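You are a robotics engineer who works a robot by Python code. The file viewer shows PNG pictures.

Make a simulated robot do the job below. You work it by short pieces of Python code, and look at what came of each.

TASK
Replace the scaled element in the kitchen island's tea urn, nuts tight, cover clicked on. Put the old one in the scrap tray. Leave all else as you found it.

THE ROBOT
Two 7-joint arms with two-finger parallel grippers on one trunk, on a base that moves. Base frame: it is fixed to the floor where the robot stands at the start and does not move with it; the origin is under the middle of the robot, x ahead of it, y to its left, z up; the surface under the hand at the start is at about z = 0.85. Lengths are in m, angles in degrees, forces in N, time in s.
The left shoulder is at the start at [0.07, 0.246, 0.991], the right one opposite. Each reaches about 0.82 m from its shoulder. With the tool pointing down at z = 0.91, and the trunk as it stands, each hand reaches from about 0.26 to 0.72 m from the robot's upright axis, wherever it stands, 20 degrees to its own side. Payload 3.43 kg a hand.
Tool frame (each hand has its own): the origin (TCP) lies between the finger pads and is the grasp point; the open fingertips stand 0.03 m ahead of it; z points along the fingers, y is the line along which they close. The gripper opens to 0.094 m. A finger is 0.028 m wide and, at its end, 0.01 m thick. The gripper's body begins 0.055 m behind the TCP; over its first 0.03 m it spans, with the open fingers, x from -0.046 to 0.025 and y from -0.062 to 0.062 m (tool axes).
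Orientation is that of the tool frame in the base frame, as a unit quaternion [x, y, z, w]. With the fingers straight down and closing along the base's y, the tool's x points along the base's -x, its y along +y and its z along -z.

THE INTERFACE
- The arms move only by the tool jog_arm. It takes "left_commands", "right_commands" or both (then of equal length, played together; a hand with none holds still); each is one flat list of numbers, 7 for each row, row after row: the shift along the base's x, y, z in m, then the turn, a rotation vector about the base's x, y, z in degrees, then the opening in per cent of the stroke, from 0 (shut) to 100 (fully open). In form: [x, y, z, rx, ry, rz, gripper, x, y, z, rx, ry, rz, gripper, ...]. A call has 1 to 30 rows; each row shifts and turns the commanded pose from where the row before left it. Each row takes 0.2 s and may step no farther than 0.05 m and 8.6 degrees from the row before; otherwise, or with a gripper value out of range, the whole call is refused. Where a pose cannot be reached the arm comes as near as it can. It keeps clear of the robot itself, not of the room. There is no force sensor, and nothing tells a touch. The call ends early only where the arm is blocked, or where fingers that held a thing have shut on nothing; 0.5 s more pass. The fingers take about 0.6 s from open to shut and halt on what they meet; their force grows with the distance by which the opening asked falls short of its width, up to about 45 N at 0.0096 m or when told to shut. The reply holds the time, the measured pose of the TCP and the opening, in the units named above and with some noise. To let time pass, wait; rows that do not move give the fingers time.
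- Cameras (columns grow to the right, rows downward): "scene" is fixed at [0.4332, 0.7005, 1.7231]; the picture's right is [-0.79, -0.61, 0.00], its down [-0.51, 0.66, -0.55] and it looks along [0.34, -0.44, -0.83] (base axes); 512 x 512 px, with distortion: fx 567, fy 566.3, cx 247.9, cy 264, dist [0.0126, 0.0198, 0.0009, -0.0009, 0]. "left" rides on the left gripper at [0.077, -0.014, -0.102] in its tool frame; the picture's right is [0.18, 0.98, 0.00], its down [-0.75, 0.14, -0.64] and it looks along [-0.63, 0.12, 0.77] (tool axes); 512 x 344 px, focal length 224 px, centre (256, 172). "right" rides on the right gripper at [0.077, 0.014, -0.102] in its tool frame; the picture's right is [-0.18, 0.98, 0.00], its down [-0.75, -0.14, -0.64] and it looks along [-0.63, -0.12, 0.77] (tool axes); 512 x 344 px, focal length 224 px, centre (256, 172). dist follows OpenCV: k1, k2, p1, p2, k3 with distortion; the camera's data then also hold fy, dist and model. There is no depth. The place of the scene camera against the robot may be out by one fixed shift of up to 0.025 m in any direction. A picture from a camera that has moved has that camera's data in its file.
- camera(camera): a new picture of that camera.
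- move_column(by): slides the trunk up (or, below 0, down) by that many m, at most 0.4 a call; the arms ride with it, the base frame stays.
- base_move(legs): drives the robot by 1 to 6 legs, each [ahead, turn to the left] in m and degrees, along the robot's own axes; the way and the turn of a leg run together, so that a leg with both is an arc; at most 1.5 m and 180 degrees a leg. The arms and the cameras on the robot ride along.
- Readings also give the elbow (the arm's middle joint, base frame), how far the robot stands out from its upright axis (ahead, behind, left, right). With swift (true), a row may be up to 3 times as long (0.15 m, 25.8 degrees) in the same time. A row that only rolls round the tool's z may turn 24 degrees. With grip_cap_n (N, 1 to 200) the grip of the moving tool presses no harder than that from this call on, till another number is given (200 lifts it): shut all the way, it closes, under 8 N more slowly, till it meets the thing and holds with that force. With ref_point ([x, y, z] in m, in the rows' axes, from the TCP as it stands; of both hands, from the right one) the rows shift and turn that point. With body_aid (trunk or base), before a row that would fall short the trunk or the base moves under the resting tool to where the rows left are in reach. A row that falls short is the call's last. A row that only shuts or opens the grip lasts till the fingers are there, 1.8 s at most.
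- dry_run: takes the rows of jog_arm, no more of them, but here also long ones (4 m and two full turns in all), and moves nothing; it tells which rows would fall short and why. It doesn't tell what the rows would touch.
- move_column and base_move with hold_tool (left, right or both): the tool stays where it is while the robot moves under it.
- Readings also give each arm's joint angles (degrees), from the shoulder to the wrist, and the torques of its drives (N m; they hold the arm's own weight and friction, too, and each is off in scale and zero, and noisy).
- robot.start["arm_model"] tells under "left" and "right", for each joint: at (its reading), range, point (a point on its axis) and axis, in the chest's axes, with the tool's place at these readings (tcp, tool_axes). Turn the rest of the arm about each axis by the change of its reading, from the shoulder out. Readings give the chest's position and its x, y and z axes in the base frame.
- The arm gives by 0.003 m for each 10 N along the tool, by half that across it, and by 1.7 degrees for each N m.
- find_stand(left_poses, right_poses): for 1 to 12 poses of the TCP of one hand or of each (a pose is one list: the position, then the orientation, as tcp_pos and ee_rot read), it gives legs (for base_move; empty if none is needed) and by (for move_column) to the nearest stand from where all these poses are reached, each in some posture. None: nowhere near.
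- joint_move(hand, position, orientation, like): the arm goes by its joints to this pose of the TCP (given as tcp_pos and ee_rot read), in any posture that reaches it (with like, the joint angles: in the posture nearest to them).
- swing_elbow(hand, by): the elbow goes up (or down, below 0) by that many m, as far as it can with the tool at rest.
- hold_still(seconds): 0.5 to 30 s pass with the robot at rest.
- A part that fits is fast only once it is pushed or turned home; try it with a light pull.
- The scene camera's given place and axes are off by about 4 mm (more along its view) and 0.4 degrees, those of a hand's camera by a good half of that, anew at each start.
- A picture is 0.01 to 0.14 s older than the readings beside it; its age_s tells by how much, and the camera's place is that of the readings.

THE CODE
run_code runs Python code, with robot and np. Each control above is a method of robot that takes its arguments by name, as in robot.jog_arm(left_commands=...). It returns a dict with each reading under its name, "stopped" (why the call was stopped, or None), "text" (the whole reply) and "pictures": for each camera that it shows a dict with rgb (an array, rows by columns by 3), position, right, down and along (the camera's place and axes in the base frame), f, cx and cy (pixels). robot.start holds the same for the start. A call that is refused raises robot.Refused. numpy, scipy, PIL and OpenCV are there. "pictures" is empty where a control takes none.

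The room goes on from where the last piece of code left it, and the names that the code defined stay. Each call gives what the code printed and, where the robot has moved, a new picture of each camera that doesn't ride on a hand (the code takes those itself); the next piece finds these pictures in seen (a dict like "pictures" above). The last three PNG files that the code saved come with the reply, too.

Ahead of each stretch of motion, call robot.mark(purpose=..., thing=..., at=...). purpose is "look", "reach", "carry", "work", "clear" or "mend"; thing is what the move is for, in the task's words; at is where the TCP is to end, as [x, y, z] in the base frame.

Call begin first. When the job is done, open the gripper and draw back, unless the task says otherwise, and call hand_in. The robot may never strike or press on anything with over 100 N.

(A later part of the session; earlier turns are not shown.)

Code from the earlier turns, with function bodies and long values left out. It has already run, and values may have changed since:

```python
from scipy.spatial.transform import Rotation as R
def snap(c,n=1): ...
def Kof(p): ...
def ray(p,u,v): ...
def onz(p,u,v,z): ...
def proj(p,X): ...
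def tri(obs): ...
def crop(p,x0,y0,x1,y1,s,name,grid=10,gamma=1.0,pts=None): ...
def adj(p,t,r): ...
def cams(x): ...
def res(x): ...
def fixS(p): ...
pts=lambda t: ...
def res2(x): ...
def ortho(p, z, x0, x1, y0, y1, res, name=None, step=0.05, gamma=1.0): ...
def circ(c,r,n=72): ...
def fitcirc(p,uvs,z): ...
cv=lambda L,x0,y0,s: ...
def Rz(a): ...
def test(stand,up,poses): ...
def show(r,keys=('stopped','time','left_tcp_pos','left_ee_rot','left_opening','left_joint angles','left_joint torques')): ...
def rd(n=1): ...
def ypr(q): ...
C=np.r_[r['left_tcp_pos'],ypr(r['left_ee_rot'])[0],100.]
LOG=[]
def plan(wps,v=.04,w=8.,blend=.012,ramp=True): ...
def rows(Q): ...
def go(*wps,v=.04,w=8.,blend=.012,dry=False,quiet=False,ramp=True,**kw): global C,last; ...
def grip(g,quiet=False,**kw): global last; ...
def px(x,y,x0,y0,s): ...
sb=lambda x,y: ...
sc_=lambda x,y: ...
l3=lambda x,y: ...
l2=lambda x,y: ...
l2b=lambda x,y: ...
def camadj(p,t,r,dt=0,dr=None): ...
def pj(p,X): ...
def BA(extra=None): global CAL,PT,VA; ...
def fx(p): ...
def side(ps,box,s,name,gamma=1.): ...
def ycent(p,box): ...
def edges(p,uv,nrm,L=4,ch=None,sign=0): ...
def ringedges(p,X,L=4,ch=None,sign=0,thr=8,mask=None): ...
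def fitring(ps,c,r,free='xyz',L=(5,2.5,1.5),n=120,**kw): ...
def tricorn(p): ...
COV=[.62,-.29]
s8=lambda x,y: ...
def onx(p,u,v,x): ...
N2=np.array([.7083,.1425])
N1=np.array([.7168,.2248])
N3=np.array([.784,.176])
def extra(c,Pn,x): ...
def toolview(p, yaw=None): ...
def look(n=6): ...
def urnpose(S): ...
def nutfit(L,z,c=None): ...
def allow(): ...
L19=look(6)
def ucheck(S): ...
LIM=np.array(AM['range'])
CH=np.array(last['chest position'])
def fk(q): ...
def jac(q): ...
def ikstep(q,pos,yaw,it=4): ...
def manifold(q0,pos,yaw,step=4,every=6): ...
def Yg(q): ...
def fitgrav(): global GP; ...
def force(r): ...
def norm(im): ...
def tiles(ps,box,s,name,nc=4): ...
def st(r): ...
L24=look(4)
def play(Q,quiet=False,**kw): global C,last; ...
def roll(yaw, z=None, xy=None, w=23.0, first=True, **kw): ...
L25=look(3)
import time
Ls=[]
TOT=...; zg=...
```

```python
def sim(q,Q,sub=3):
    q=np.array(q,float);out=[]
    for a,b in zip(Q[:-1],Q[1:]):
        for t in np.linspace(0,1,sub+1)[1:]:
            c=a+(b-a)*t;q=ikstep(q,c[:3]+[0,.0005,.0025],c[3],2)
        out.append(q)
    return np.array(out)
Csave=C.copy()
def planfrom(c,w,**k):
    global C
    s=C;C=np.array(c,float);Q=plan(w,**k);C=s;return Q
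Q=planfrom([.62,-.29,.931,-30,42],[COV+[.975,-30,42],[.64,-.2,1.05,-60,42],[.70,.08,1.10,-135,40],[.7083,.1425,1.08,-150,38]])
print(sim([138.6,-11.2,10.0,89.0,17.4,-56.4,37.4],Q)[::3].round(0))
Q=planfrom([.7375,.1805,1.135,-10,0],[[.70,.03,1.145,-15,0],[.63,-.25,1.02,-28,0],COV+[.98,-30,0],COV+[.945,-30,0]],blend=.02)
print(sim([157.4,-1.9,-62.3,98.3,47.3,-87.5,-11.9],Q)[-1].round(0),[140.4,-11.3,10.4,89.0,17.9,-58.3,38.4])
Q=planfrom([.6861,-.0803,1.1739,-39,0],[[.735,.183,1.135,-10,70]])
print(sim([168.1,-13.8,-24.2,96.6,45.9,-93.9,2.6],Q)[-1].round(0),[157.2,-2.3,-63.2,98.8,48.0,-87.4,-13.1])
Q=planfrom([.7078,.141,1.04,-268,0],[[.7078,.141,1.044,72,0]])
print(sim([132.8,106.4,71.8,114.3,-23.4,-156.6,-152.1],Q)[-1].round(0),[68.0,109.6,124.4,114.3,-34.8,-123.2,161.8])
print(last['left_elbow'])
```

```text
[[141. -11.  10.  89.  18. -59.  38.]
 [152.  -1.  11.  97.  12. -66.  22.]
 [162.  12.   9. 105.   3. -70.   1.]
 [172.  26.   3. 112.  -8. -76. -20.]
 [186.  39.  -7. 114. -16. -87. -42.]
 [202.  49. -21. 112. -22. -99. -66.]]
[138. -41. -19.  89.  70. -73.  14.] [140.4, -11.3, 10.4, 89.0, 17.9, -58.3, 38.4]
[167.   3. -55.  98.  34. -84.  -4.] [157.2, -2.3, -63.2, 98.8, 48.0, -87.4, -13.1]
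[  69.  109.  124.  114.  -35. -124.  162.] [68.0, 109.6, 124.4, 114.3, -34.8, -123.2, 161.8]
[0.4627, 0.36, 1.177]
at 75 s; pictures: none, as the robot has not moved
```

```python
U=np.array([.7366,.1806])
def clear(q):
    _,_,ps,_=fk(q);pts=np.r_[np.linspace(ps[1],ps[3],8),np.linspace(ps[3],ps[4],4),np.linspace(ps[4],ps[5],8)]
    def cyl(c,r,z):
        return np.hypot(np.maximum(np.linalg.norm(pts[:,:2]-c,axis=1)-r,0),np.maximum(pts[:,2]-z,0)).min()
    return min(cyl(U,.1,1.0),cyl(U,.06,1.035),cyl([.61,.197],.015,1.0),(pts[:,2]-.89).min())
def simrep(q,c,w,**k):
    qs=sim(q,planfrom(c,w,**k));m=np.minimum(qs-LIM[:,0],LIM[:,1]-qs).min(0)
    print('end',qs[-1].round(0),'elbow',fk(qs[-1])[2][3].round(2),'clear %.3f'%min(clear(x) for x in qs),'margin',m.round(0));return qs[-1]
q=last['left_joint angles']
for P_ in ([.66,-.04],[.74,-.06],[.6,-.05]):
  for yaw in (72,0,-60,-100):
    print(P_,yaw,end=' ');simrep(q,C,[[*C[:2],1.085,72,0],[*P_,1.05,(72+2*yaw)/3,0],[*P_,.888,yaw,0]])
```

```text
[0.66, -0.04] 72 end [  24.   74.  152.  121.  -65. -117.  188.] elbow [0.55 0.28 1.06] clear 0.059 margin [ 90.  38.  -5.  22.  99.  15. -40.]
[0.66, -0.04] 0 end [  25.   74.  151.  121.  -65. -116.  116.] elbow [0.56 0.28 1.06] clear 0.061 margin [91. 38. -4. 22. 99. 17.  5.]
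[0.66, -0.04] -60 end [  26.   74.  150.  121.  -65. -116.   55.] elbow [0.56 0.28 1.06] clear 0.062 margin [92. 38. -3. 22. 99. 18.  6.]
[0.66, -0.04] -100 end [  26.   75.  150.  121.  -65. -116.   15.] elbow [0.56 0.28 1.06] clear 0.062 margin [92. 38. -3. 22. 99. 18.  7.]
[0.74, -0.06] 72 end [  28.   52.  162.  102.  -66. -142.  188.] elbow [0.56 0.21 0.98] clear 0.009 margin [ 94.  38. -15.  31.  98.   6. -37.]
[0.74, -0.06] 0 end [  24.   40.  173.  102.  -59. -166.  129.] elbow [0.54 0.17 0.94] clear 0.016 margin [ 90.  38. -26.  31. 105.  -2.   3.]
[0.74, -0.06] -60 end [  24.   38.  175.  102.  -42. -185.   87.] elbow [0.54 0.16 0.93] clear 0.018 margin [ 90.  38. -28.  31. 122. -21.   6.]
[0.74, -0.06] -100 end [  24.   40.  173.  102.  -30. -194.   57.] elbow [0.54 0.17 0.94] clear 0.017 margin [ 90.  38. -26.  31. 132. -30.   7.]
[0.6, -0.05] 72 end [  21.   74.  153.  132.  -65. -118.  198.] elbow [0.55 0.28 1.05] clear 0.059 margin [ 87.  38.  -6.  11.  99.  16. -50.]
[0.6, -0.05] 0 end [  25.   76.  148.  132.  -65. -115.  125.] elbow [0.55 0.28 1.06] clear 0.066 margin [91. 38. -1. 11. 99. 19. -1.]
[0.6, -0.05] -60 end [  28.   77.  144.  132.  -66. -114.   65.] elbow [0.56 0.28 1.07] clear 0.071 margin [94. 38.  2. 12. 98. 21.  6.]
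[0.6, -0.05] -100 end [  30.   77.  142.  132.  -66. -113.   24.] elbow [0.56 0.28 1.07] clear 0.073 margin [96. 38.  4. 11. 98. 21.  7.]
at 75 s; pictures: none, as the robot has not moved
```

```python
PK=[np.array([.575,.40]),np.array([.575,.35]),np.array([.575,.30])]
CH0=CH.copy()
for up in (0,.1):
    CH=CH0.copy();q=np.array(last['left_joint angles']);c=C.copy()
    for u in np.linspace(0,up,10): CH=CH0+[0,0,u];q=ikstep(q,c[:3]+[0,.0005,.0025],c[3])
    print('trunk',up,q.round(0))
    for P_,Nn in zip(PK,(N3,N1,U)):
        y=c[3]
        w=[[*c[:2],1.085,y,0],[*P_,1.06,y-10,0],[*P_,.885,y-30,0]];q=simrep(q,c,w);c=np.array(w[-1])
        w=[[*P_,1.05,y-60,0],[*Nn,1.085,y-110,0],[*Nn,1.039,y-120,0]];q=simrep(q,c,w);c=np.array(w[-1])
        if Nn is U:break
        y0=c[3]+(-160-q[6])/.93
        w=[[*Nn,1.039,y0,0]];q=simrep(q,c,w,w=20) if 0 else simrep(q,c,w);c=np.array(w[-1])
        w=[[*Nn,1.039,y0+350,0]];q=simrep(q,c,w);c=np.array(w[-1]);print('   y0',y0)
CH=CH0.copy()
```

```text
trunk 0 [  66.  110.  127.  114.  -35. -123.  161.]
end [ 130.  158.   83.  115.  -61. -148.   94.] elbow [0.27 0.33 0.96] clear 0.073 margin [ 40. -11.  14.  26. 103.  16.   8.]
end [ 107.   98.   91.   95.  -38. -138.   40.] elbow [0.51 0.34 1.13] clear 0.090 margin [ 44.  -9.  39.  28. 108.   9.  79.]
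end [ 128.   98.   73.   95.  -37. -143. -171.] elbow [0.51 0.33 1.12] clear 0.149 margin [ 42.  49.  56.  49. 126.  21.   1.]
end [  95.   98.  102.   95.  -39. -135.  173.] elbow [0.51 0.34 1.14] clear 0.150 margin [ 43.  49.  45.  49. 125.  21.  -1.]
   y0 -263.1680242582611
end [ 139.  161.   79.  124.  -33. -184.  147.] elbow [0.28 0.3  0.93] clear 0.037 margin [ 31. -14.  38.  19. 130. -20. -12.]
end [ 126.  114.   82.  109.    9. -195.  105.] elbow [0.45 0.36 1.08] clear 0.055 margin [ 35. -12.  41.  19. 134. -31.  27.]
end [  78.  117.  114.  109.   56. -235. -149.] elbow [0.43 0.38 1.17] clear 0.166 margin [ 45.  30.  33.  35. 108. -71.  23.]
end [ 131.  114.   79.  109.  -11. -176.  151.] elbow [0.46 0.36 1.07] clear 0.163 margin [ 39.  30.  33.  35. 109. -71.  21.]
   y0 -318.3889372586631
end [ 131.  160.   74.  131.   -3. -209.  128.] elbow [0.26 0.32 0.95] clear 0.065 margin [ 39. -13.  40.  12. 156. -45.  21.]
end [ 105.  106.   94.  107.   37. -219.   77.] elbow [0.47 0.36 1.12] clear 0.079 margin [ 42. -10.  41.  12. 127. -55.  47.]
trunk 0.1 [  67.  111.  109.  118.  -53. -101.  150.]
end [109. 154.  66. 109. -82. -98.  71.] elbow [0.25 0.37 1.14] clear 0.188 margin [61. -7. 34. 21. 82. 54. 20.]
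end [  95.  101.   86.   98.  -55. -111.   23.] elbow [0.49 0.35 1.23] clear 0.195 margin [ 63.  -7.  54.  27.  85.  43. 104.]
end [ 108.  102.   75.   98.  -56. -114. -172.] elbow [0.49 0.35 1.21] clear 0.191 margin [ 62.  45.  61.  46. 108.  50.  -0.]
end [  84.  101.   95.   98.  -54. -108.  175.] elbow [0.49 0.35 1.24] clear 0.191 margin [ 62.  45.  52.  46. 108.  50.  -3.]
   y0 -245.18803817856735
end [ 120.  160.   64.  117.  -86. -111.  113.] elbow [0.24 0.34 1.09] clear 0.155 margin [ 50. -13.  47.  19.  78.  43.  -7.]
end [ 116.  119.   74.  111.  -55. -126.   61.] elbow [0.42 0.38 1.17] clear 0.167 margin [ 52. -12.  57.  19.  82.  31.  60.]
end [ 153.  129.   56.  111.  -21. -187. -131.] elbow [0.44 0.33 1.08] clear 0.161 margin [ 17.  17.  74.  32. 109. -23.  41.]
end [  97.  118.   86.  111.  -55. -113.  167.] elbow [0.42 0.38 1.22] clear 0.161 margin [ 17.  17.  61.  32. 109. -21.   5.]
   y0 -253.16662536659172
end [ 127.  163.   60.  124.  -88. -119.  114.] elbow [0.24 0.32 1.06] clear 0.122 margin [ 43. -16.  53.  12.  76.  37.   1.]
end [ 126.  113.   64.  109.  -55. -126.   59.] elbow [0.46 0.36 1.17] clear 0.137 margin [ 44. -15.  60.  12.  81.  27.  59.]
at 75 s; pictures: none, as the robot has not moved
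```

```python
ang=lambda n:np.degrees(np.arctan2(*(n-U)[::-1]));print([ang(n) for n in (N1,N2,N3)])
rim=lambda a,r=.086:U+r*np.array([np.cos(np.radians(a)),np.sin(np.radians(a))])
p=VA['L14']
for z in (1.0,1.006):print('collar inner',z,fitcirc(p,cv([(1000,80),(970,240),(870,450),(740,570),(520,620),(330,555),(190,420),(90,230)],130,0,5),z))
for L,box in ((L19,None),):
    p=toolview(L)
    for z in (1.0,1.004,1.006,1.008): print(z,[round(np.linalg.norm(onz(p,*px(x-660,y,200,90,6),z-.001)[:2]-U),4) for x,y in [(990,47),(990,68),(990,107)]])
for up in (0,.06,.12):
    CH=CH0.copy();q=np.array(last['left_joint angles']);c=C.copy()
    for u in np.linspace(0,up,10): CH=CH0+[0,0,u];q=ikstep(q,c[:3]+[0,.0005,.0025],c[3])
    print('trunk',up,q.round(0))
    for a,yw,Nn in ((-66,-66,N3),(54,54,N1),(174,-6,U)):
        P_=rim(a);y=c[3]
        w=[[*c[:2],1.075,y,0],[*P_,1.07,yw,0],[*P_,1.032,yw,0]];q=simrep(q,c,w);c=np.array(w[-1])
        w=[[*P_,1.07,yw,0],[*Nn,1.075,yw-30,0],[*Nn,1.039,yw-40,0]];q=simrep(q,c,w);c=np.array(w[-1])
        if Nn is U:break
        y0=c[3]+(-155-q[6])/.93
        w=[[*Nn,1.039,y0,0]];q=simrep(q,c,w);c=np.array(w[-1])
        w=[[*Nn,1.039,y0+335,0]];q=simrep(q,c,w);c=np.array(w[-1]);print('   y0',y0)
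    w=[[*U,1.15,c[3],0],[.73,.43,1.13,0,0],[.73,.43,.96,0,0]];q=simrep(q,c,w);c=np.array(w[-1])
    w=[[.73,.43,1.13,0,0],[.8,-.05,1.13,-20,0]];q=simrep(q,c,w);c=np.array(w[-1])
CH=CH0.copy()
```

```text
[np.float64(114.13065220516617), np.float64(-126.60430596423033), np.float64(-5.5429920875041)]
collar inner 1.0 (array([0.7357, 0.181 , 0.0657]), np.float64(0.0013208821723954406))
collar inner 1.006 (array([0.7368, 0.1813, 0.0635]), np.float64(0.001278446929062954))
1.0 [np.float64(0.0722), np.float64(0.0699), np.float64(0.0654)]
1.004 [np.float64(0.0738), np.float64(0.0715), np.float64(0.0671)]
1.006 [np.float64(0.0746), np.float64(0.0723), np.float64(0.068)]
1.008 [np.float64(0.0754), np.float64(0.0731), np.float64(0.0689)]
trunk 0 [  66.  110.  127.  114.  -35. -123.  161.]
end [  75.   92.  120.  100.  -39. -131.   29.] elbow [0.53 0.32 1.14] clear 0.152 margin [ 92.  38.  14.  31. 125.  20.   8.]
end [  80.   99.  114.   95.  -39. -132.  -22.] elbow [0.5  0.34 1.15] clear 0.159 margin [ 90.  48.  24.  45. 125.  20. 139.]
end [  93.   98.  103.   95.  -39. -135. -163.] elbow [0.51 0.34 1.14] clear 0.162 margin [ 77.  48.  33.  49. 125.  29.   9.]
end [  58.  102.  132.   95.  -39. -125.  165.] elbow [0.5  0.34 1.17] clear 0.162 margin [ 77.  45.  15.  49. 125.  29.   7.]
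   y0 -248.65909899773482
end [  69.  107.  120.   90.  -41. -123.  121.] elbow [0.47 0.36 1.17] clear 0.182 margin [101.  40.   9.  51. 123.  28.   3.]
end [  81.  116.  112.  109.  -36. -128.   93.] elbow [0.43 0.38 1.16] clear 0.189 margin [ 89.  31.  20.  35. 126.  31.  48.]
end [ 129.  114.   80.  109.    2. -189. -120.] elbow [0.46 0.36 1.07] clear 0.163 margin [ 39.  31.  36.  35. 128. -25.  52.]
end [  65.  120.  121.  109.  -37. -116.  153.] elbow [0.42 0.38 1.2 ] clear 0.163 margin [ 39.  27.  26.  35. 127. -24.  19.]
   y0 -252.2846752594673
end [  92.  122.  106.  125.  -32. -132.   86.] elbow [0.4  0.39 1.14] clear 0.189 margin [ 78.  25.  19.  19. 131.  27.  17.]
end [  98.  106.  100.  106.  -35. -137.   45.] elbow [0.47 0.36 1.13] clear 0.170 margin [ 72.  26.  32.  20. 129.  18.  84.]
end [ 150.  125.   77.   81.  -36. -186.   84.] elbow [0.44 0.34 1.  ] clear 0.114 margin [ 20.  22.   5.  39. 128. -22.  88.]
end [ -49.  122.  243.   77.   61. -230.  168.] elbow [0.59 0.2  1.24] clear 0.132 margin [ 17.  25. -96.  53. 103. -66.   4.]
trunk 0.06 [  67.  111.  115.  117.  -46. -109.  154.]
end [  77.   94.  107.  102.  -50. -116.   19.] elbow [0.52 0.33 1.2 ] clear 0.179 margin [ 90.  36.  27.  28. 114.  39.  16.]
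end [  82.  101.  103.   97.  -49. -117.  -31.] elbow [0.5  0.35 1.2 ] clear 0.188 margin [ 88.  46.  36.  42. 115.  39. 141.]
end [  93.  101.   94.   97.  -49. -119. -163.] elbow [0.5  0.35 1.19] clear 0.184 margin [ 77.  46.  44.  47. 115.  45.   9.]
end [  64.  102.  117.   97.  -48. -112.  168.] elbow [0.49 0.35 1.22] clear 0.184 margin [ 78.  45.  30.  47. 115.  45.   4.]
   y0 -238.82505545333427
end [  72.  108.  108.   92.  -49. -110.  114.] elbow [0.47 0.36 1.22] clear 0.191 margin [ 98.  39.  25.  47. 115.  44.   2.]
end [  82.  118.  102.  111.  -48. -113.   84.] elbow [0.42 0.38 1.21] clear 0.196 margin [ 88.  29.  34.  33. 116.  45.  56.]
end [ 134.  120.   69.  111.  -40. -152. -148.] elbow [0.44 0.36 1.1 ] clear 0.172 margin [ 36.  27.  46.  33. 116.  12.  24.]
end [  67.  120.  111.  111.  -47. -104.  156.] elbow [0.42 0.38 1.25] clear 0.173 margin [ 37.  27.  36.  33. 116.  13.  16.]
   y0 -243.16955324723574
end [  91.  125.   95.  128.  -47. -117.   75.] elbow [0.38 0.39 1.19] clear 0.191 margin [ 79.  22.  31.  16. 117.  41.  14.]
end [  96.  109.   92.  109.  -48. -121.   34.] elbow [0.46 0.37 1.19] clear 0.187 margin [ 74.  23.  44.  17. 116.  36.  94.]
end [ 116.  124.   77.   81.  -66. -118.   36.] elbow [0.4  0.38 1.12] clear 0.202 margin [ 54.  23.  32.  36.  98.  14. 115.]
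end [  88.   63.  114.   83.  -35. -147.   97.] elbow [0.61 0.2  1.2 ] clear 0.177 margin [ 56.  23.  31.  47. 101.  15.  75.]
trunk 0.12 [ 67. 110. 106. 117. -56. -97. 149.]
end [  75.   94.   99.  102.  -58. -102.   13.] elbow [0.52 0.33 1.25] clear 0.191 margin [ 92.  37.  37.  27. 106.  54.  22.]
end [  79.  101.   96.   98.  -57. -103.  -38.] elbow [0.5  0.35 1.26] clear 0.197 margin [ 90.  46.  44.  42. 107.  54. 134.]
end [  87.  101.   89.   98.  -57. -104. -163.] elbow [0.5  0.35 1.25] clear 0.197 margin [ 83.  46.  51.  46. 107.  60.   9.]
end [ 65. 102. 107.  98. -56. -99. 170.] elbow [0.5  0.35 1.27] clear 0.197 margin [ 83.  45.  40.  46. 107.  60.   2.]
   y0 -231.3041575031338
end [ 72. 107.  99.  92. -55. -97. 108.] elbow [0.47 0.36 1.27] clear 0.191 margin [ 98.  40.  36.  46. 109.  57.   1.]
end [ 79. 117.  94. 111. -57. -99.  77.] elbow [0.42 0.38 1.27] clear 0.197 margin [ 91.  29.  44.  33. 107.  59.  62.]
end [ 116.  120.   71.  111.  -59. -121. -162.] elbow [0.42 0.38 1.19] clear 0.193 margin [ 54.  27.  54.  33. 105.  43.  10.]
end [ 66. 118. 102. 111. -56. -92. 159.] elbow [0.43 0.38 1.3 ] clear 0.193 margin [ 54.  27.  45.  33. 105.  43.  13.]
   y0 -235.87954894795377
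end [  86.  125.   87.  128.  -60. -101.   67.] elbow [0.38 0.39 1.26] clear 0.191 margin [ 84.  22.  40.  16. 104.  56.  12.]
end [  91.  109.   86.  109.  -58. -105.   26.] elbow [0.46 0.37 1.25] clear 0.197 margin [ 79.  22.  52.  16. 106.  52. 103.]
end [104. 122.  70.  78. -66. -96.  26.] elbow [0.4  0.38 1.21] clear 0.214 margin [ 66.  25.  43.  35.  98.  34. 129.]
end [  86.   66.  106.   86.  -46. -129.   85.] elbow [0.6  0.21 1.25] clear 0.227 margin [68. 25. 40. 43. 99. 35. 87.]
at 75 s; pictures: none, as the robot has not moved
```

```python
up=.115
for PKs in ([[.66,-.03],[.62,-.03],[.58,-.03]],[[.60,-.12],[.60,-.075],[.60,-.03]],[[.575,.40],[.575,.35],[.575,.30]]):
    CH=CH0.copy();q=np.array(last['left_joint angles']);c=C.copy()
    for u in np.linspace(0,up,10): CH=CH0+[0,0,u];q=ikstep(q,c[:3]+[0,.0005,.0025],c[3])
    print('trunk',up,q.round(0),PKs)
    for P_,Nn in zip(PKs,(N3,N1,U)):
        y=c[3]
        w=[[*c[:2],1.085,y,0],[*P_,1.06,y-45,0],[*P_,.888,y-80,0]];q=simrep(q,c,w);c=np.array(w[-1])
        w=[[*P_,1.05,y-115,0],[*Nn,1.085,y-165,0],[*Nn,1.039,y-170,0]];q=simrep(q,c,w);c=np.array(w[-1])
        if Nn is U:break
        y0=c[3]+(-160-q[6])/.95
        w=[[*Nn,1.039,y0,0]];q=simrep(q,c,w);c=np.array(w[-1])
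        w=[[*Nn,1.039,y0+330,0]];q=simrep(q,c,w);c=np.array(w[-1]);print('   y0',y0)
CH=CH0.copy()
```

```text
trunk 0.115 [ 67. 110. 106. 117. -56. -98. 149.] [[0.66, -0.03], [0.62, -0.03], [0.58, -0.03]]
end [ 51.  77. 104. 114. -83. -85.  94.] elbow [0.57 0.27 1.19] clear 0.115 margin [102.  36.  33.  21.  81.  52.  20.]
end [  68.  102.  106.   98.  -55. -101.  -31.] elbow [0.5  0.35 1.27] clear 0.127 margin [102.  45.  31.  22.  83.  53.  81.]
end [  77.  101.   99.   98.  -56. -103. -166.] elbow [0.5  0.35 1.26] clear 0.197 margin [ 93.  45.  41.  46. 108.  61.   6.]
end [ 53. 103. 118.  98. -54. -97. 161.] elbow [0.5  0.34 1.28] clear 0.197 margin [ 94.  44.  29.  46. 108.  61.  11.]
   y0 -233.4338175363198
end [ 38.  78. 115. 122. -87. -87. 125.] elbow [0.56 0.28 1.19] clear 0.126 margin [104.  43.  20.  13.  77.  53.   2.]
end [ 67. 118. 102. 111. -55. -93. -13.] elbow [0.42 0.38 1.3 ] clear 0.136 margin [103.  27.  20.  13.  80.  54.  50.]
end [  90.  117.   87.  111.  -57. -106. -162.] elbow [0.42 0.38 1.25] clear 0.197 margin [ 80.  29.  45.  33. 107.  58.  10.]
end [ 35. 125. 120. 111. -48. -74. 151.] elbow [0.44 0.35 1.37] clear 0.197 margin [ 81.  22.  27.  33. 107.  58.  15.]
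   y0 -228.22366182673153
end [ -14.   46.  174.  129.  -93. -125.  136.] elbow [0.45 0.28 1.04] clear 0.099 margin [ 52.  18. -35.   6.  71.  34. -17.]
end [ -16.   51.  223.  109.  -25. -188.   58.] elbow [0.46 0.3  1.08] clear 0.099 margin [ 45.  71. -80.   6.  76. -24.  37.]
trunk 0.115 [ 67. 110. 106. 117. -56. -98. 149.] [[0.6, -0.12], [0.6, -0.075], [0.6, -0.03]]
end [ 45.  60. 112. 115. -86. -99. 114.] elbow [0.58 0.21 1.14] clear 0.118 margin [102.  36.  31.  17.  78.  43.   8.]
end [ 57. 102. 114.  98. -54. -98. -33.] elbow [0.5  0.34 1.28] clear 0.124 margin [108.  44.  20.  20.  81.  42.  61.]
end [  67.  102.  106.   98.  -55. -101. -165.] elbow [0.5  0.35 1.27] clear 0.197 margin [103.  45.  33.  46. 109.  63.   7.]
end [ 39. 105. 129.  98. -52. -92. 160.] elbow [0.5  0.34 1.3 ] clear 0.197 margin [103.  42.  18.  46. 109.  63.  11.]
   y0 -232.03658571190033
end [  18.   63.  139.  121.  -89. -106.  136.] elbow [0.54 0.26 1.11] clear 0.099 margin [ 84.  40.   3.  14.  75.  37. -15.]
end [ 50. 121. 112. 111. -52. -84. -17.] elbow [0.43 0.37 1.33] clear 0.110 margin [86. 23. -9. 13. 79. 35. 38.]
end [  75.  118.   97.  111.  -56.  -98. -160.] elbow [0.42 0.38 1.28] clear 0.197 margin [ 95.  26.  36.  33. 108.  66.  12.]
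end [ 10. 136. 128. 111. -33. -57. 140.] elbow [0.46 0.28 1.44] clear 0.197 margin [ 76.  11.  19.  33. 108.  66.  16.]
   y0 -222.93746208456076
end [-48. 138. 184. 125. -81. -35. 134.] elbow [0.59 0.14 1.37] clear 0.171 margin [ 18.   5. -37.   9.  83. 101.  24.]
end [ 32. 118. 128. 109. -50. -80.  -4.] elbow [0.47 0.34 1.35] clear 0.181 margin [ 23.  11. -36.  10.  87.  80.  44.]
trunk 0.115 [ 67. 110. 106. 117. -56. -98. 149.] [[0.575, 0.4], [0.575, 0.35], [0.575, 0.3]]
end [ 116.  157.   65.  108.  -85. -103.   20.] elbow [0.25 0.35 1.12] clear 0.191 margin [ 54. -10.  37.  21.  79.  52.  21.]
end [ 105.  102.   75.   98.  -58. -110.  -27.] elbow [0.49 0.35 1.23] clear 0.196 margin [ 55. -10.  58.  27.  82.  41. 145.]
end [ 115.  102.   67.   98.  -58. -112. -166.] elbow [0.49 0.35 1.22] clear 0.193 margin [ 55.  45.  72.  46. 106.  52.   6.]
end [  92.  101.   85.   98.  -57. -107.  162.] elbow [0.49 0.35 1.24] clear 0.193 margin [ 56.  45.  62.  46. 106.  52.  10.]
   y0 -237.9297103685336
end [ 137.  168.   66.  116.  -91. -126.   49.] elbow [0.25 0.29 1.04] clear 0.146 margin [ 33. -21.  56.  19.  73.  32.   8.]
end [ 137.  125.   61.  111.  -56. -140.    5.] elbow [0.42 0.36 1.13] clear 0.155 margin [ 33. -19.  61.  19.  78.  19. 123.]
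end [ 153.  131.   54.  111.  -16. -194. -124.] elbow [0.43 0.33 1.09] clear 0.161 margin [ 14.  15.  87.  33. 109. -30.  48.]
end [ 109.  119.   76.  111.  -58. -117.  150.] elbow [0.42 0.38 1.2 ] clear 0.161 margin [ 14.  15.  71.  33. 106. -29.  22.]
   y0 -251.97316175674226
end [ 158.  179.   68.  123.  -97. -149.   41.] elbow [0.28 0.19 0.98] clear 0.085 margin [ 12. -32.  62.  12.  67.  10.  19.]
end [ 162.  128.   44.  109.  -46. -164.   13.] elbow [0.46 0.31 1.09] clear 0.091 margin [  8. -30.  66.  12.  77.  -0. 121.]
at 75 s; pictures: none, as the robot has not moved
```

```python
up=.115
for qs in ([140,-14,-65,115,68,-78,21+32],[117,-20,-84,115,96,-100,18+32],[160,0,-50,115,36,-64,70]):
  for PKs in ([[.68,-.04],[.635,-.04],[.59,-.04]],[[.575,.40],[.575,.35],[.575,.30]]):
    CH=CH0.copy();q=np.array(qs,float);c=C.copy()
    for u in np.linspace(0,up,10): CH=CH0+[0,0,u];q=ikstep(q,c[:3]+[0,.0005,.0025],c[3])
    print('trunk',up,q.round(0),PKs)
    for P_,Nn in zip(PKs[:2],(N3,N1)):
        y=c[3]
        w=[[*c[:2],1.085,y,0],[*P_,1.06,y-45,0],[*P_,.888,y-80,0]];q=simrep(q,c,w);c=np.array(w[-1])
        w=[[*P_,1.05,y-115,0],[*Nn,1.085,y-165,0],[*Nn,1.039,y-170,0]];q=simrep(q,c,w);c=np.array(w[-1])
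        y0=c[3]+(-160-q[6])/.95
        w=[[*Nn,1.039,y0,0]];q=simrep(q,c,w);c=np.array(w[-1])
        w=[[*Nn,1.039,y0+330,0]];q=simrep(q,c,w);c=np.array(w[-1])
CH=CH0.copy()
```

```text
trunk 0.115 [131.  -7. -57. 118.  75. -62.  41.] [[0.68, -0.04], [0.635, -0.04], [0.59, -0.04]]
end [116. -17. -30. 109.  84. -41. -28.] elbow [ 0.49 -0.12  1.35] clear 0.151 margin [ 32.  -5.  88.  24.  80.  97. 129.]
end [ 135.   13.  -51.   98.   51.  -58. -116.] elbow [0.55 0.04 1.43] clear 0.162 margin [ 30.  -1.  93.  26.  81. 100.  56.]
end [ 141.   18.  -47.   98.   39.  -54. -156.] elbow [0.55 0.07 1.44] clear 0.197 margin [ 29.  36.  96.  46. 114. 107.  16.]
end [118.   2. -65.  98.  83. -74. 159.] elbow [ 0.56 -0.03  1.37] clear 0.197 margin [29. 25. 82. 46. 81. 90. 13.]
end [110. -36. -38. 118. 109. -56.  83.] elbow [ 0.42 -0.17  1.31] clear 0.164 margin [ 36. -20.  80.  17.  55.  85.  11.]
end [119.   1. -70. 111.  88. -73. -27.] elbow [ 0.56 -0.03  1.38] clear 0.174 margin [ 39. -22.  74.  16.  57.  86.  91.]
end [ 122.    2.  -68.  111.   84.  -70. -167.] elbow [ 0.55 -0.02  1.39] clear 0.197 margin [48. 24. 77. 33. 77. 91.  5.]
end [118.   1. -70. 111.  89. -74. 163.] elbow [ 0.56 -0.03  1.37] clear 0.197 margin [48. 24. 77. 33. 75. 90.  9.]
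trunk 0.115 [131.  -7. -57. 118.  75. -62.  41.] [[0.575, 0.4], [0.575, 0.35], [0.575, 0.3]]
end [153.  53. -77. 108.  54. -27. -89.] elbow [0.55 0.25 1.38] clear 0.191 margin [17. 14. 58. 21. 91. 97. 83.]
end [ 142.   19.  -47.   98.   36.  -53. -108.] elbow [0.54 0.08 1.45] clear 0.197 margin [ 10.  38.  58.  27. 111. 105.  64.]
end [ 150.   26.  -42.   98.   17.  -51. -151.] elbow [0.54 0.13 1.45] clear 0.197 margin [ 20.  42. 101.  46. 129. 111.  21.]
end [120.   3. -63.  98.  80. -72. 151.] elbow [ 0.56 -0.02  1.38] clear 0.197 margin [21. 26. 84. 46. 84. 92. 21.]
end [131.  42. -64. 116.  86. -35.   2.] elbow [0.59 0.17 1.37] clear 0.157 margin [35. 24. 62. 19. 78. 87. 19.]
end [134.   8. -62. 111.  65. -58. -31.] elbow [0.54 0.02 1.43] clear 0.168 margin [ 31.  27.  63.  19.  79. 100. 141.]
end [ 154.   20.  -54.  111.   28.  -45. -147.] elbow [0.51 0.12 1.48] clear 0.197 margin [ 16.  32.  86.  33.  99. 107.  25.]
end [122.   3. -68. 111.  83. -70. 159.] elbow [ 0.55 -0.02  1.39] clear 0.197 margin [17. 26. 79. 33. 81. 94. 13.]
trunk 0.115 [107. -18. -75. 118. 106. -88.  41.] [[0.68, -0.04], [0.635, -0.04], [0.59, -0.04]]
end [ 88. -41. -64. 109. 123. -77. -19.] elbow [ 0.41 -0.18  1.23] clear 0.151 margin [ 59. -23.  69.  24.  41.  71. 130.]
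end [  92.   -5.  -85.   98.  120. -103. -119.] elbow [ 0.56 -0.07  1.26] clear 0.162 margin [ 67. -24.  59.  26.  42.  58.  53.]
end [  88.   -5.  -89.   98.  127. -108. -160.] elbow [ 0.56 -0.08  1.24] clear 0.197 margin [78. 18. 58. 46. 37. 56. 12.]
end [109.  -2. -72.  98.  97. -84. 162.] elbow [ 0.56 -0.05  1.33] clear 0.197 margin [61. 18. 58. 46. 38. 56. 10.]
end [ 96. -46. -54. 118. 122. -71.  94.] elbow [ 0.38 -0.18  1.25] clear 0.164 margin [ 51. -29.  72.  17.  42.  75.   8.]
end [ 99.  -4. -82. 111. 113. -95. -20.] elbow [ 0.56 -0.07  1.29] clear 0.174 margin [ 58. -30.  62.  16.  43.  66.  81.]
end [  83.   -5.  -92.  111.  135. -115. -158.] elbow [ 0.56 -0.07  1.21] clear 0.190 margin [71. 18. 55. 33. 29. 49. 14.]
end [111.  -1. -75. 111.  99. -82. 159.] elbow [ 0.56 -0.05  1.34] clear 0.191 margin [59. 18. 55. 33. 30. 49. 13.]
trunk 0.115 [107. -18. -75. 118. 106. -88.  41.] [[0.575, 0.4], [0.575, 0.35], [0.575, 0.3]]
end [ 84.  31. -62. 108. 126. -81. -89.] elbow [0.62 0.09 1.21] clear 0.134 margin [60.  5. 57. 21. 38. 68. 83.]
end [  91.   -5.  -87.   98.  123. -105. -119.] elbow [ 0.56 -0.08  1.25] clear 0.145 margin [74. 18. 57. 27. 38. 56. 53.]
end [  86.   -5.  -91.   98.  130. -111. -159.] elbow [ 0.56 -0.08  1.23] clear 0.195 margin [80. 18. 56. 46. 34. 53. 13.]
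end [108.  -2. -72.  98.  98. -85. 162.] elbow [ 0.56 -0.06  1.33] clear 0.196 margin [62. 18. 57. 46. 35. 54. 10.]
end [ 92.  25. -61. 116. 123. -73.  24.] elbow [0.62 0.06 1.24] clear 0.136 margin [57. 20. 60. 19. 41. 75.  9.]
end [ 97.  -4. -83. 111. 116. -98. -20.] elbow [ 0.56 -0.07  1.28] clear 0.148 margin [ 68.  19.  59.  19.  42.  63. 151.]
end [  79.   -4.  -94.  111.  140. -120. -156.] elbow [ 0.56 -0.07  1.19] clear 0.185 margin [73. 18. 53. 33. 24. 44. 16.]
end [110.  -2. -75. 111. 100. -83. 159.] elbow [ 0.56 -0.05  1.34] clear 0.185 margin [60. 18. 53. 33. 25. 45. 13.]
trunk 0.115 [151.   9. -45. 118.  35. -44.  59.] [[0.68, -0.04], [0.635, -0.04], [0.59, -0.04]]
end [127.  11. -11. 109.  11. -19.  14.] elbow [0.56 0.   1.39] clear 0.151 margin [ 14.  21. 101.  24. 129. 113. 111.]
end [171.  48. -34.  98. -26. -60. -63.] elbow [0.52 0.25 1.42] clear 0.162 margin [ -4.  34. 113.  26. 138. 100. 109.]
end [ 193.   65.  -36.   98.  -45.  -79. -147.] elbow [0.5  0.32 1.35] clear 0.197 margin [-23.  72. 111.  46. 119.  85.  25.]
end [136.  13. -51.  98.  50. -57. 112.] elbow [0.55 0.05 1.43] clear 0.197 margin [-22.  36.  96.  46. 114.  86.  29.]
end [128.   4. -11. 118.  37. -14.  49.] elbow [ 0.54 -0.03  1.4 ] clear 0.164 margin [ 16.   8.  94.  17. 114. 102.  58.]
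end [174.  34. -51. 111. -13. -47. -26.] elbow [0.48 0.22 1.47] clear 0.174 margin [ -6.  21.  96.  16. 129. 111. 124.]
end [ 209.   53.  -58.  111.  -46.  -70. -135.] elbow [0.44 0.34 1.39] clear 0.197 margin [-39.  58.  89.  33. 118.  94.  37.]
end [141.  12. -59. 111.  55. -52. 115.] elbow [0.53 0.05 1.45] clear 0.197 margin [-38.  35.  88.  33. 109.  94.  41.]
trunk 0.115 [151.   9. -45. 118.  35. -44.  59.] [[0.575, 0.4], [0.575, 0.35], [0.575, 0.3]]
end [192.  54. -95. 108. -20. -22. -32.] elbow [0.47 0.32 1.39] clear 0.191 margin [-22.  30.  52.  21. 129. 114. 111.]
end [176.  53. -33.  98. -32. -65. -57.] elbow [0.51 0.27 1.41] clear 0.197 margin [-33.  51.  52.  27. 132.  95. 115.]
end [ 199.   68.  -39.   98.  -47.  -83. -150.] elbow [0.5  0.32 1.34] clear 0.197 margin [-29.  76. 108.  46. 117.  81.  22.]
end [140.  16. -48.  98.  42. -55. 110.] elbow [0.55 0.06 1.44] clear 0.197 margin [-28.  39.  99.  46. 117.  82.  26.]
end [177.  52. -83. 116. -10. -14.  14.] elbow [0.5  0.29 1.4 ] clear 0.157 margin [ -8.  36.  63.  19. 122. 104.  60.]
end [184.  41. -51. 111. -27. -52. -20.] elbow [0.47 0.26 1.45] clear 0.168 margin [-22.  47.  61.  19. 137. 106. 152.]
end [ 220.   57.  -63.  111.  -50.  -78. -143.] elbow [0.43 0.35 1.36] clear 0.197 margin [-50.  64.  84.  33. 114.  86.  29.]
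end [148.  16. -56. 111.  40. -47. 110.] elbow [0.52 0.09 1.47] clear 0.197 margin [-49.  39.  85.  33. 115.  87.  33.]
at 75 s; pictures: none, as the robot has not moved
```

```python
robot.mark(purpose='carry',thing='first nut',at=[.575,.40,.882])
go([C[0],C[1],1.07,C[3],0],v=.008)
L26=look(6);S26=snap('scene',6)
side([Ls[-1],L26],(180,50,330,190),5,'a.png',.7)
crop(S26,250,140,340,230,8,'b.png',10,.7)
qa=np.array(last['left_joint angles']);CH=CH0+[0,0,.115]
for yaw in (72,20):
    qb=np.array([125,40,-65,108,88,-50,0.]);p0,M0,_,_=fk(qb)
    qb=np.array([131,42,-64,116,86,-35,2.]);p0,M0,_,_=fk(qb);y0=ypr(R.from_matrix(M0))[0]
    for t in np.linspace(0,1,30): qb=ikstep(qb,p0+(np.array([.575,.40,1.10])-p0)*t,y0+(yaw-y0)*t)
    print(qb.round(0))
    for t in np.linspace(0,1,9):
        p_,M_,ps,_=fk(qa+(qb-qa)*t);print(p_.round(2),M_[:,2].round(2),ps[3].round(2),ps[5].round(2))
manifold(qb,np.array([.575,.40,1.10]),20)
CH=CH0.copy()
```

```text
t 76.8  cmd [ 0.7078  0.141   1.07   72.      0.    ] dpos [ 1.1 -0.4  1.1] dfk [-0.5  0.7  2.6] dyaw -0.4 tilt [0.2 0.1] open 0.0228 
    q [63.6, 109.1, 132.4, 112.3, -29.0, -128.9, 164.9] t7 -0.03 F [-0.4  1.  -0.4 -0.2 -0.1  0. ] [360.0, -20.0]
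[140.  21. -94. 116.  69. -69.   3.]
[0.71 0.14 1.19] [-0.  0. -1.] [0.47 0.36 1.3 ] [0.71 0.14 1.38]
[0.63 0.06 1.08] [-0.52 -0.14 -0.84] [0.51 0.34 1.26] [0.73 0.08 1.24]
[0.53 0.   1.02] [-0.86 -0.12 -0.49] [0.55 0.3  1.23] [0.7  0.03 1.12]
[ 0.45 -0.01  1.  ] [-0.99 -0.08 -0.13] [0.58 0.26 1.23] [0.64 0.01 1.02]
[0.41 0.01 0.98] [-0.98 -0.17  0.07] [0.6  0.22 1.25] [0.6  0.04 0.96]
[0.41 0.06 0.95] [-0.94 -0.35 -0.02] [0.61 0.19 1.28] [0.59 0.13 0.95]
[0.45 0.15 0.93] [-0.8  -0.46 -0.37] [0.61 0.16 1.33] [0.61 0.24 1.  ]
[0.53 0.27 0.97] [-0.48 -0.35 -0.8 ] [0.59 0.13 1.39] [0.62 0.34 1.13]
[0.58 0.4  1.1 ] [-0. -0. -1.] [0.54 0.11 1.45] [0.58 0.4  1.29]
[145.  21. -94. 116.  64. -66. -48.]
[0.71 0.14 1.19] [-0.  0. -1.] [0.47 0.36 1.3 ] [0.71 0.14 1.38]
[0.63 0.06 1.08] [-0.5  -0.15 -0.85] [0.51 0.34 1.26] [0.73 0.08 1.24]
[ 0.54 -0.    1.03] [-0.84 -0.13 -0.52] [0.55 0.3  1.23] [0.7  0.02 1.13]
[ 0.46 -0.02  1.  ] [-0.98 -0.08 -0.18] [0.58 0.26 1.23] [0.65 0.   1.03]
[0.42 0.01 0.97] [-0.99 -0.15  0.  ] [0.6  0.22 1.25] [0.6  0.03 0.97]
[0.42 0.06 0.95] [-0.95 -0.31 -0.07] [0.61 0.19 1.29] [0.6  0.12 0.96]
[0.46 0.15 0.93] [-0.81 -0.42 -0.41] [0.6  0.16 1.34] [0.62 0.23 1.01]
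[0.53 0.27 0.98] [-0.48 -0.33 -0.81] [0.58 0.13 1.4 ] [0.63 0.33 1.13]
[0.57 0.4  1.1 ] [-0. -0. -1.] [0.53 0.11 1.46] [0.58 0.4  1.29]
1 [147.  21. -94. 116.  61. -64. -47.] [0.52 0.12 1.47]
1 [159.  20. -92. 116.  44. -57. -38.] [0.48 0.15 1.49]
1 [171.  20. -91. 116.  27. -53. -27.] [0.44 0.18 1.51]
-1 [143.  21. -94. 116.  66. -67. -49.] [0.54 0.11 1.45]
-1 [129.  22. -95. 116.  82. -78. -52.] [0.57 0.09 1.41]
-1 [116.  23. -96. 116.  97. -91. -52.] [0.6  0.07 1.36]
-1 [ 103.   25.  -97.  116.  112. -105.  -49.] [0.62 0.07 1.3 ]
-1 [  91.   26.  -97.  116.  126. -118.  -43.] [0.62 0.07 1.25]
-1 [  80.   27.  -97.  116.  141. -132.  -35.] [0.62 0.08 1.21]
-1 [  71.   28.  -97.  116.  156. -145.  -25.] [0.61 0.09 1.17]
-1 [  67.   29.  -97.  116.  166. -153.  -17.] [0.61 0.09 1.16]
at 77 s; pictures: scene, a.png, b.png
```

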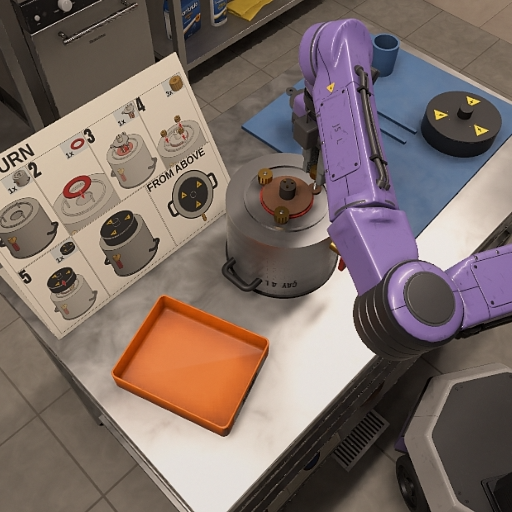

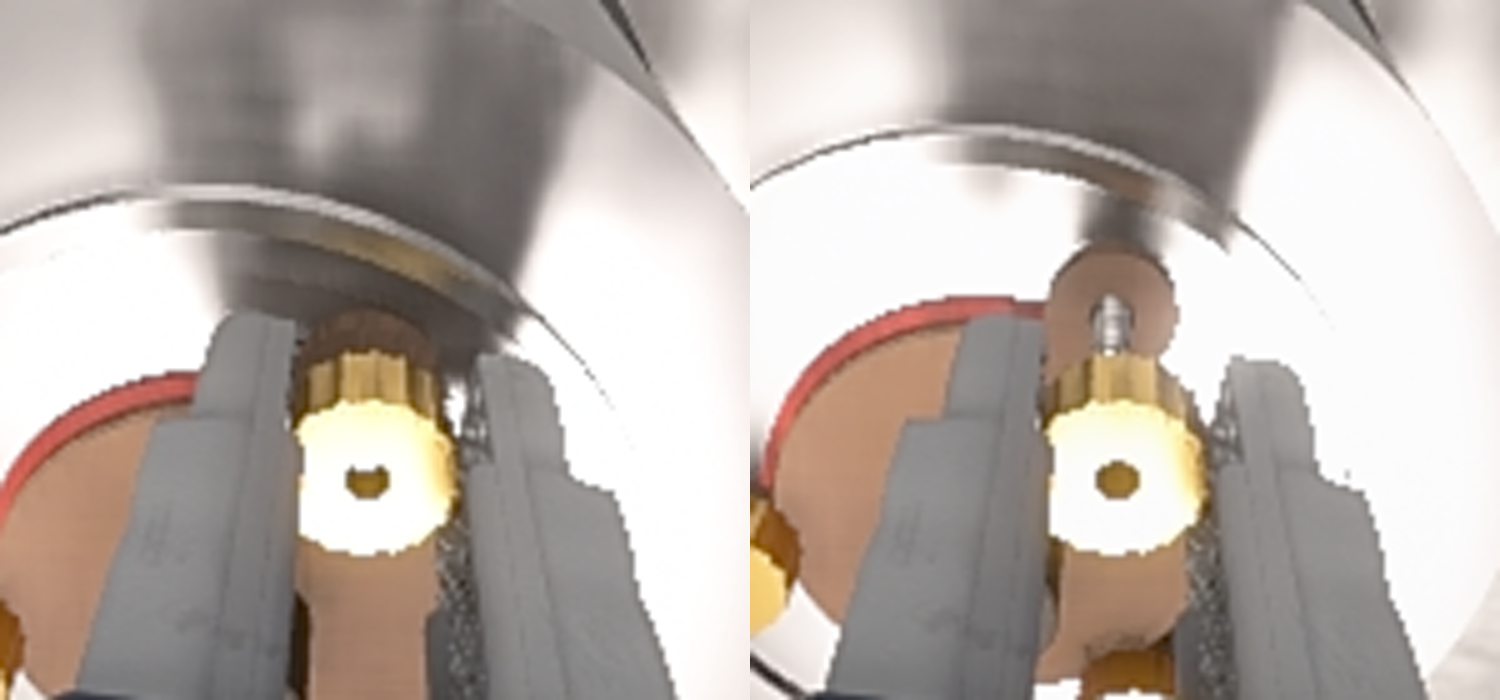

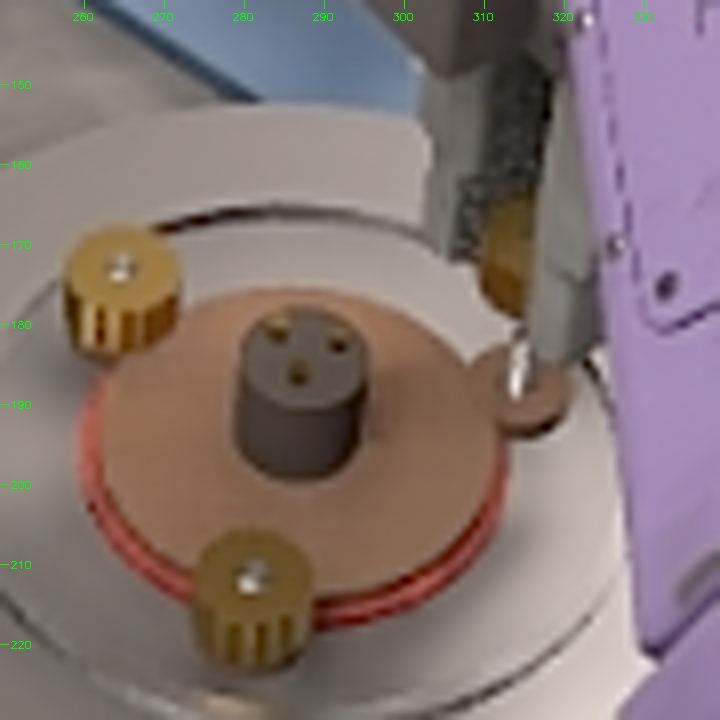

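```python
def reach(q,pos,yaw,n=25):
    q=np.array(q,float);p0,M0,_,_=fk(q);y0=ypr(R.from_matrix(M0))[0];y0=yaw+(y0-yaw+180)%360-180
    for t in np.linspace(0,1,n): q=ikstep(q,p0+(np.array(pos)-p0)*t,y0+(yaw-y0)*t,2)
    return q
def mani(q0,pos,yaw,step=5,every=3):
    out=[];q0=reach(q0,pos,yaw)
    for sg in (1,-1):
        q=q0.copy();n0=None;o=[]
        for k in range(90):
            n=np.linalg.svd(jac(q))[2][-1];n=n*sg if n0 is None else n*np.sign(n@n0);n0=n
            q=ikstep(q+step*n,np.array(pos),yaw,2)
            if ((q[:6]<LIM[:6,0])|(q[:6]>LIM[:6,1])).any():break
            if k%every==0:o.append(q)
        out=o[::-1]+out if sg==-1 else o
    return out
def linq(qa,qb):
    F=[fk(qa+(qb-qa)*t) for t in np.linspace(0,1,11)];P_=np.array([f[0] for f in F]);d=P_[-1]-P_[0];d/=np.linalg.norm(d)+1e-9
    return 'dev %.2f minz %.3f tilt %.0f'%(np.linalg.norm(np.cross(P_-P_[0],d),axis=1).max(),P_[:,2].min(),max(np.degrees(np.arccos(min(1,-f[1][2,2]))) for f in F))
CH=CH0.copy();qh=qa.copy()
for u in np.linspace(0,.115,10): CH=CH0+[0,0,u];qh=ikstep(qh,C[:3]+[0,.0005,.0025],C[3])
for q in mani([127,11,-11,109,11,-19,14],[.63,-.04,1.07],30):
    print(q.round(0),fk(q)[2][3].round(2),'ride:',linq(qa,q),'| hold:',linq(qh,q))
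CH=CH0.copy()
```

```text
[155. -22. -23. 128.  56. -52.  35.] [ 0.38 -0.06  1.48] ride: dev 0.25 minz 0.999 tilt 71 | hold: dev 0.22 minz 0.985 tilt 64
[158. -15. -20. 128.  46. -47.  41.] [ 0.39 -0.03  1.5 ] ride: dev 0.23 minz 1.006 tilt 65 | hold: dev 0.20 minz 0.991 tilt 59
[160.  -9. -17. 128.  35. -44.  48.] [ 0.41 -0.    1.51] ride: dev 0.21 minz 1.012 tilt 59 | hold: dev 0.18 minz 0.996 tilt 54
[161.  -5. -16. 128.  28. -43.  53.] [0.41 0.01 1.51] ride: dev 0.20 minz 1.016 tilt 56 | hold: dev 0.17 minz 1.000 tilt 50
[163.   0. -14. 128.  17. -41.  61.] [0.43 0.04 1.51] ride: dev 0.18 minz 1.021 tilt 51 | hold: dev 0.15 minz 1.005 tilt 46
[164.   6. -12. 128.   7. -41.  70.] [0.44 0.07 1.52] ride: dev 0.16 minz 1.026 tilt 46 | hold: dev 0.13 minz 1.010 tilt 42
[165.  12. -10. 128.  -4. -42.  79.] [0.45 0.09 1.51] ride: dev 0.14 minz 1.032 tilt 41 | hold: dev 0.11 minz 1.015 tilt 37
[166.  18.  -8. 128. -13. -44.  88.] [0.46 0.12 1.51] ride: dev 0.12 minz 1.038 tilt 36 | hold: dev 0.09 minz 1.021 tilt 33
[167.  24.  -6. 128. -23. -48.  97.] [0.48 0.15 1.5 ] ride: dev 0.10 minz 1.045 tilt 32 | hold: dev 0.08 minz 1.026 tilt 30
[168.  32.  -4. 128. -31. -53. 106.] [0.49 0.17 1.48] ride: dev 0.09 minz 1.052 tilt 28 | hold: dev 0.06 minz 1.032 tilt 26
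[168.  40.  -1. 128. -37. -59. 114.] [0.51 0.2  1.46] ride: dev 0.07 minz 1.059 tilt 24 | hold: dev 0.04 minz 1.037 tilt 23
[168.  48.   2. 128. -43. -67. 122.] [0.52 0.23 1.43] ride: dev 0.05 minz 1.065 tilt 21 | hold: dev 0.03 minz 1.039 tilt 20
[167.  57.   6. 128. -47. -75. 128.] [0.53 0.25 1.4 ] ride: dev 0.04 minz 1.069 tilt 17 | hold: dev 0.03 minz 1.040 tilt 17
[165.  65.  11. 128. -50. -84. 134.] [0.55 0.27 1.36] ride: dev 0.03 minz 1.070 tilt 14 | hold: dev 0.03 minz 1.042 tilt 15
[160.  72.  18. 128. -51. -92. 139.] [0.55 0.28 1.33] ride: dev 0.02 minz 1.070 tilt 12 | hold: dev 0.03 minz 1.044 tilt 13
[152.  77.  27. 128. -52. -99. 142.] [0.56 0.28 1.3 ] ride: dev 0.02 minz 1.070 tilt 10 | hold: dev 0.03 minz 1.046 tilt 11
[ 142.   80.   38.  128.  -52. -103.  144.] [0.56 0.29 1.29] ride: dev 0.02 minz 1.070 tilt 8 | hold: dev 0.02 minz 1.048 tilt 9
[ 132.   82.   48.  128.  -52. -105.  146.] [0.56 0.29 1.27] ride: dev 0.02 minz 1.070 tilt 7 | hold: dev 0.02 minz 1.051 tilt 8
[ 122.   83.   59.  128.  -52. -107.  147.] [0.56 0.29 1.27] ride: dev 0.02 minz 1.070 tilt 6 | hold: dev 0.02 minz 1.053 tilt 6
[ 112.   83.   70.  128.  -52. -109.  148.] [0.56 0.29 1.26] ride: dev 0.02 minz 1.070 tilt 5 | hold: dev 0.02 minz 1.056 tilt 5
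[ 102.   84.   80.  128.  -52. -111.  149.] [0.56 0.29 1.25] ride: dev 0.02 minz 1.070 tilt 3 | hold: dev 0.02 minz 1.058 tilt 4
[  91.   84.   91.  128.  -52. -112.  149.] [0.56 0.29 1.25] ride: dev 0.02 minz 1.070 tilt 2 | hold: dev 0.01 minz 1.061 tilt 3
[  81.   84.  102.  128.  -52. -113.  150.] [0.56 0.29 1.24] ride: dev 0.02 minz 1.070 tilt 2 | hold: dev 0.01 minz 1.063 tilt 2
[  71.   83.  113.  128.  -52. -115.  151.] [0.56 0.29 1.24] ride: dev 0.02 minz 1.070 tilt 1 | hold: dev 0.01 minz 1.066 tilt 1
[  60.   83.  123.  128.  -51. -117.  152.] [0.56 0.29 1.23] ride: dev 0.02 minz 1.070 tilt 2 | hold: dev 0.01 minz 1.068 tilt 1
[  50.   82.  134.  128.  -51. -119.  153.] [0.56 0.29 1.22] ride: dev 0.02 minz 1.070 tilt 3 | hold: dev 0.01 minz 1.069 tilt 2
[  40.   80.  144.  128.  -51. -123.  155.] [0.56 0.28 1.21] ride: dev 0.02 minz 1.070 tilt 4 | hold: dev 0.01 minz 1.070 tilt 3
at 77 s; pictures: none, as the robot has not moved
```

```python
CH=CH0+[0,0,.10]
PK=[np.array([.72,-.055]),np.array([.665,-.05]),np.array([.61,-.045])]
for q in mani([127,11,-11,109,11,-19,14],[*PK[0],1.08],0)[::2]:
    print(q.round(0),fk(q)[2][3].round(2),linq(qa,q),end=' ');simrep(q,[*PK[0],1.08,0,0],[[*PK[0],.885,0,0]])
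q0=reach([150,15,-10,105,0,-45,40],[*PK[0],1.06],0)
for q in mani([135,13,-51,98,51,-58,-160],[*N3,1.085],-140)[::2]:
    print(q.round(0),fk(q)[2][3].round(2),linq(q0,q))
CH=CH0.copy()
```

```text
[140. -23. -38. 107.  66. -69.   8.] [ 0.43 -0.09  1.43] dev 0.33 minz 0.945 tilt 79 end [116. -14. -31. 101.  74. -44.  -9.] elbow [ 0.51 -0.11  1.33] clear 0.156 margin [ 32.   1. 110.  37.  90.  98. 163.]
[148. -11. -27. 107.  46. -60.  17.] [ 0.44 -0.04  1.46] dev 0.29 minz 0.969 tilt 66 end [122.  -1. -20. 101.  48. -33.   2.] elbow [ 0.54 -0.06  1.36] clear 0.156 margin [ 24.  13. 120.  37. 116. 107. 157.]
[153.   1. -19. 107.  24. -55.  30.] [0.47 0.02 1.48] dev 0.25 minz 0.991 tilt 54 end [125.   9. -13. 101.  21. -28.  19.] elbow [ 0.56 -0.01  1.37] clear 0.156 margin [ 19.  25. 129.  37. 140. 112. 144.]
[156.  12. -12. 107.   7. -55.  43.] [0.49 0.07 1.48] dev 0.21 minz 1.008 tilt 45 end [126.  16.  -8. 101.  -0. -28.  35.] elbow [0.57 0.02 1.37] clear 0.156 margin [ 17.  35. 135.  37. 158. 113. 130.]
[158.  25.  -5. 107. -12. -59.  59.] [0.51 0.12 1.46] dev 0.15 minz 1.030 tilt 36 end [127.  26.  -1. 101. -25. -31.  55.] elbow [0.59 0.06 1.36] clear 0.156 margin [ 15.  48. 142.  37. 139. 108. 114.]
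[158.  40.   5. 107. -28. -69.  75.] [0.54 0.18 1.43] dev 0.10 minz 1.051 tilt 27 end [126.  39.   8. 101. -47. -41.  73.] elbow [0.6  0.12 1.34] clear 0.156 margin [ 15.  62. 139.  37. 117.  98.  98.]
[153.  55.  17. 107. -39. -82.  88.] [0.56 0.22 1.37] dev 0.05 minz 1.067 tilt 20 end [121.  51.  21. 101. -60. -53.  84.] elbow [0.61 0.17 1.31] clear 0.152 margin [ 19.  74. 126.  37. 104.  85.  84.]
[142.  66.  35. 107. -45. -96.  98.] [0.57 0.24 1.32] dev 0.02 minz 1.077 tilt 14 end [113.  60.  34. 101. -66. -63.  89.] elbow [0.61 0.19 1.27] clear 0.146 margin [ 30.  80. 112.  37.  98.  71.  75.]
[ 125.   72.   56.  107.  -47. -105.  104.] [0.58 0.25 1.28] dev 0.02 minz 1.080 tilt 10 end [102.  66.  50. 101. -71. -71.  92.] elbow [0.6  0.21 1.24] clear 0.131 margin [47. 74. 92. 37. 93. 62. 70.]
[ 106.   75.   78.  107.  -48. -112.  108.] [0.58 0.25 1.26] dev 0.02 minz 1.080 tilt 7 end [ 86.  69.  70. 101. -74. -79.  94.] elbow [0.6  0.23 1.21] clear 0.119 margin [66. 72. 70. 37. 90. 55. 66.]
[  87.   75.   99.  107.  -48. -119.  112.] [0.59 0.25 1.23] dev 0.02 minz 1.080 tilt 4 end [ 67.  70.  92. 101. -76. -86.  96.] elbow [0.59 0.24 1.18] clear 0.105 margin [85. 72. 48. 37. 88. 49. 62.]
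[  68.   73.  121.  107.  -48. -127.  116.] [0.59 0.25 1.21] dev 0.02 minz 1.080 tilt 1 end [ 47.  68. 116. 101. -79. -94.  97.] elbow [0.58 0.24 1.15] clear 0.091 margin [104.  74.  26.  37.  85.  41.  58.]
[  52.   68.  141.  107.  -47. -138.  123.] [0.59 0.24 1.17] dev 0.02 minz 1.080 tilt 2 end [  25.   60.  145.  101.  -83. -108.  100.] elbow [0.55 0.24 1.1 ] clear 0.072 margin [91. 79.  1. 37. 81. 29. 52.]
[ 168.   34.  -37.   97.   -6.  -63. -116.] [0.5  0.2  1.45] dev 0.03 minz 1.060 tilt 2
[ 158.   24.  -43.   97.   15.  -60. -132.] [0.51 0.14 1.46] dev 0.02 minz 1.060 tilt 0
[ 148.   14.  -50.   97.   36.  -62. -146.] [0.52 0.08 1.45] dev 0.02 minz 1.056 tilt 3
[ 139.    8.  -57.   97.   54.  -67. -155.] [0.53 0.03 1.43] dev 0.03 minz 1.044 tilt 6
[ 126.    1.  -66.   97.   76.  -78. -161.] [ 0.54 -0.02  1.39] dev 0.05 minz 1.028 tilt 12
[ 113.   -4.  -77.   97.   95.  -92. -162.] [ 0.55 -0.06  1.34] dev 0.08 minz 1.012 tilt 18
[ 100.   -5.  -88.   97.  114. -107. -159.] [ 0.56 -0.07  1.28] dev 0.11 minz 1.000 tilt 23
[  88.   -4.  -99.   97.  133. -122. -151.] [ 0.56 -0.07  1.23] dev 0.13 minz 0.991 tilt 28
[  78.   -2. -107.   97.  153. -137. -141.] [ 0.57 -0.06  1.18] dev 0.14 minz 0.984 tilt 31
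at 77 s; pictures: none, as the robot has not moved
```

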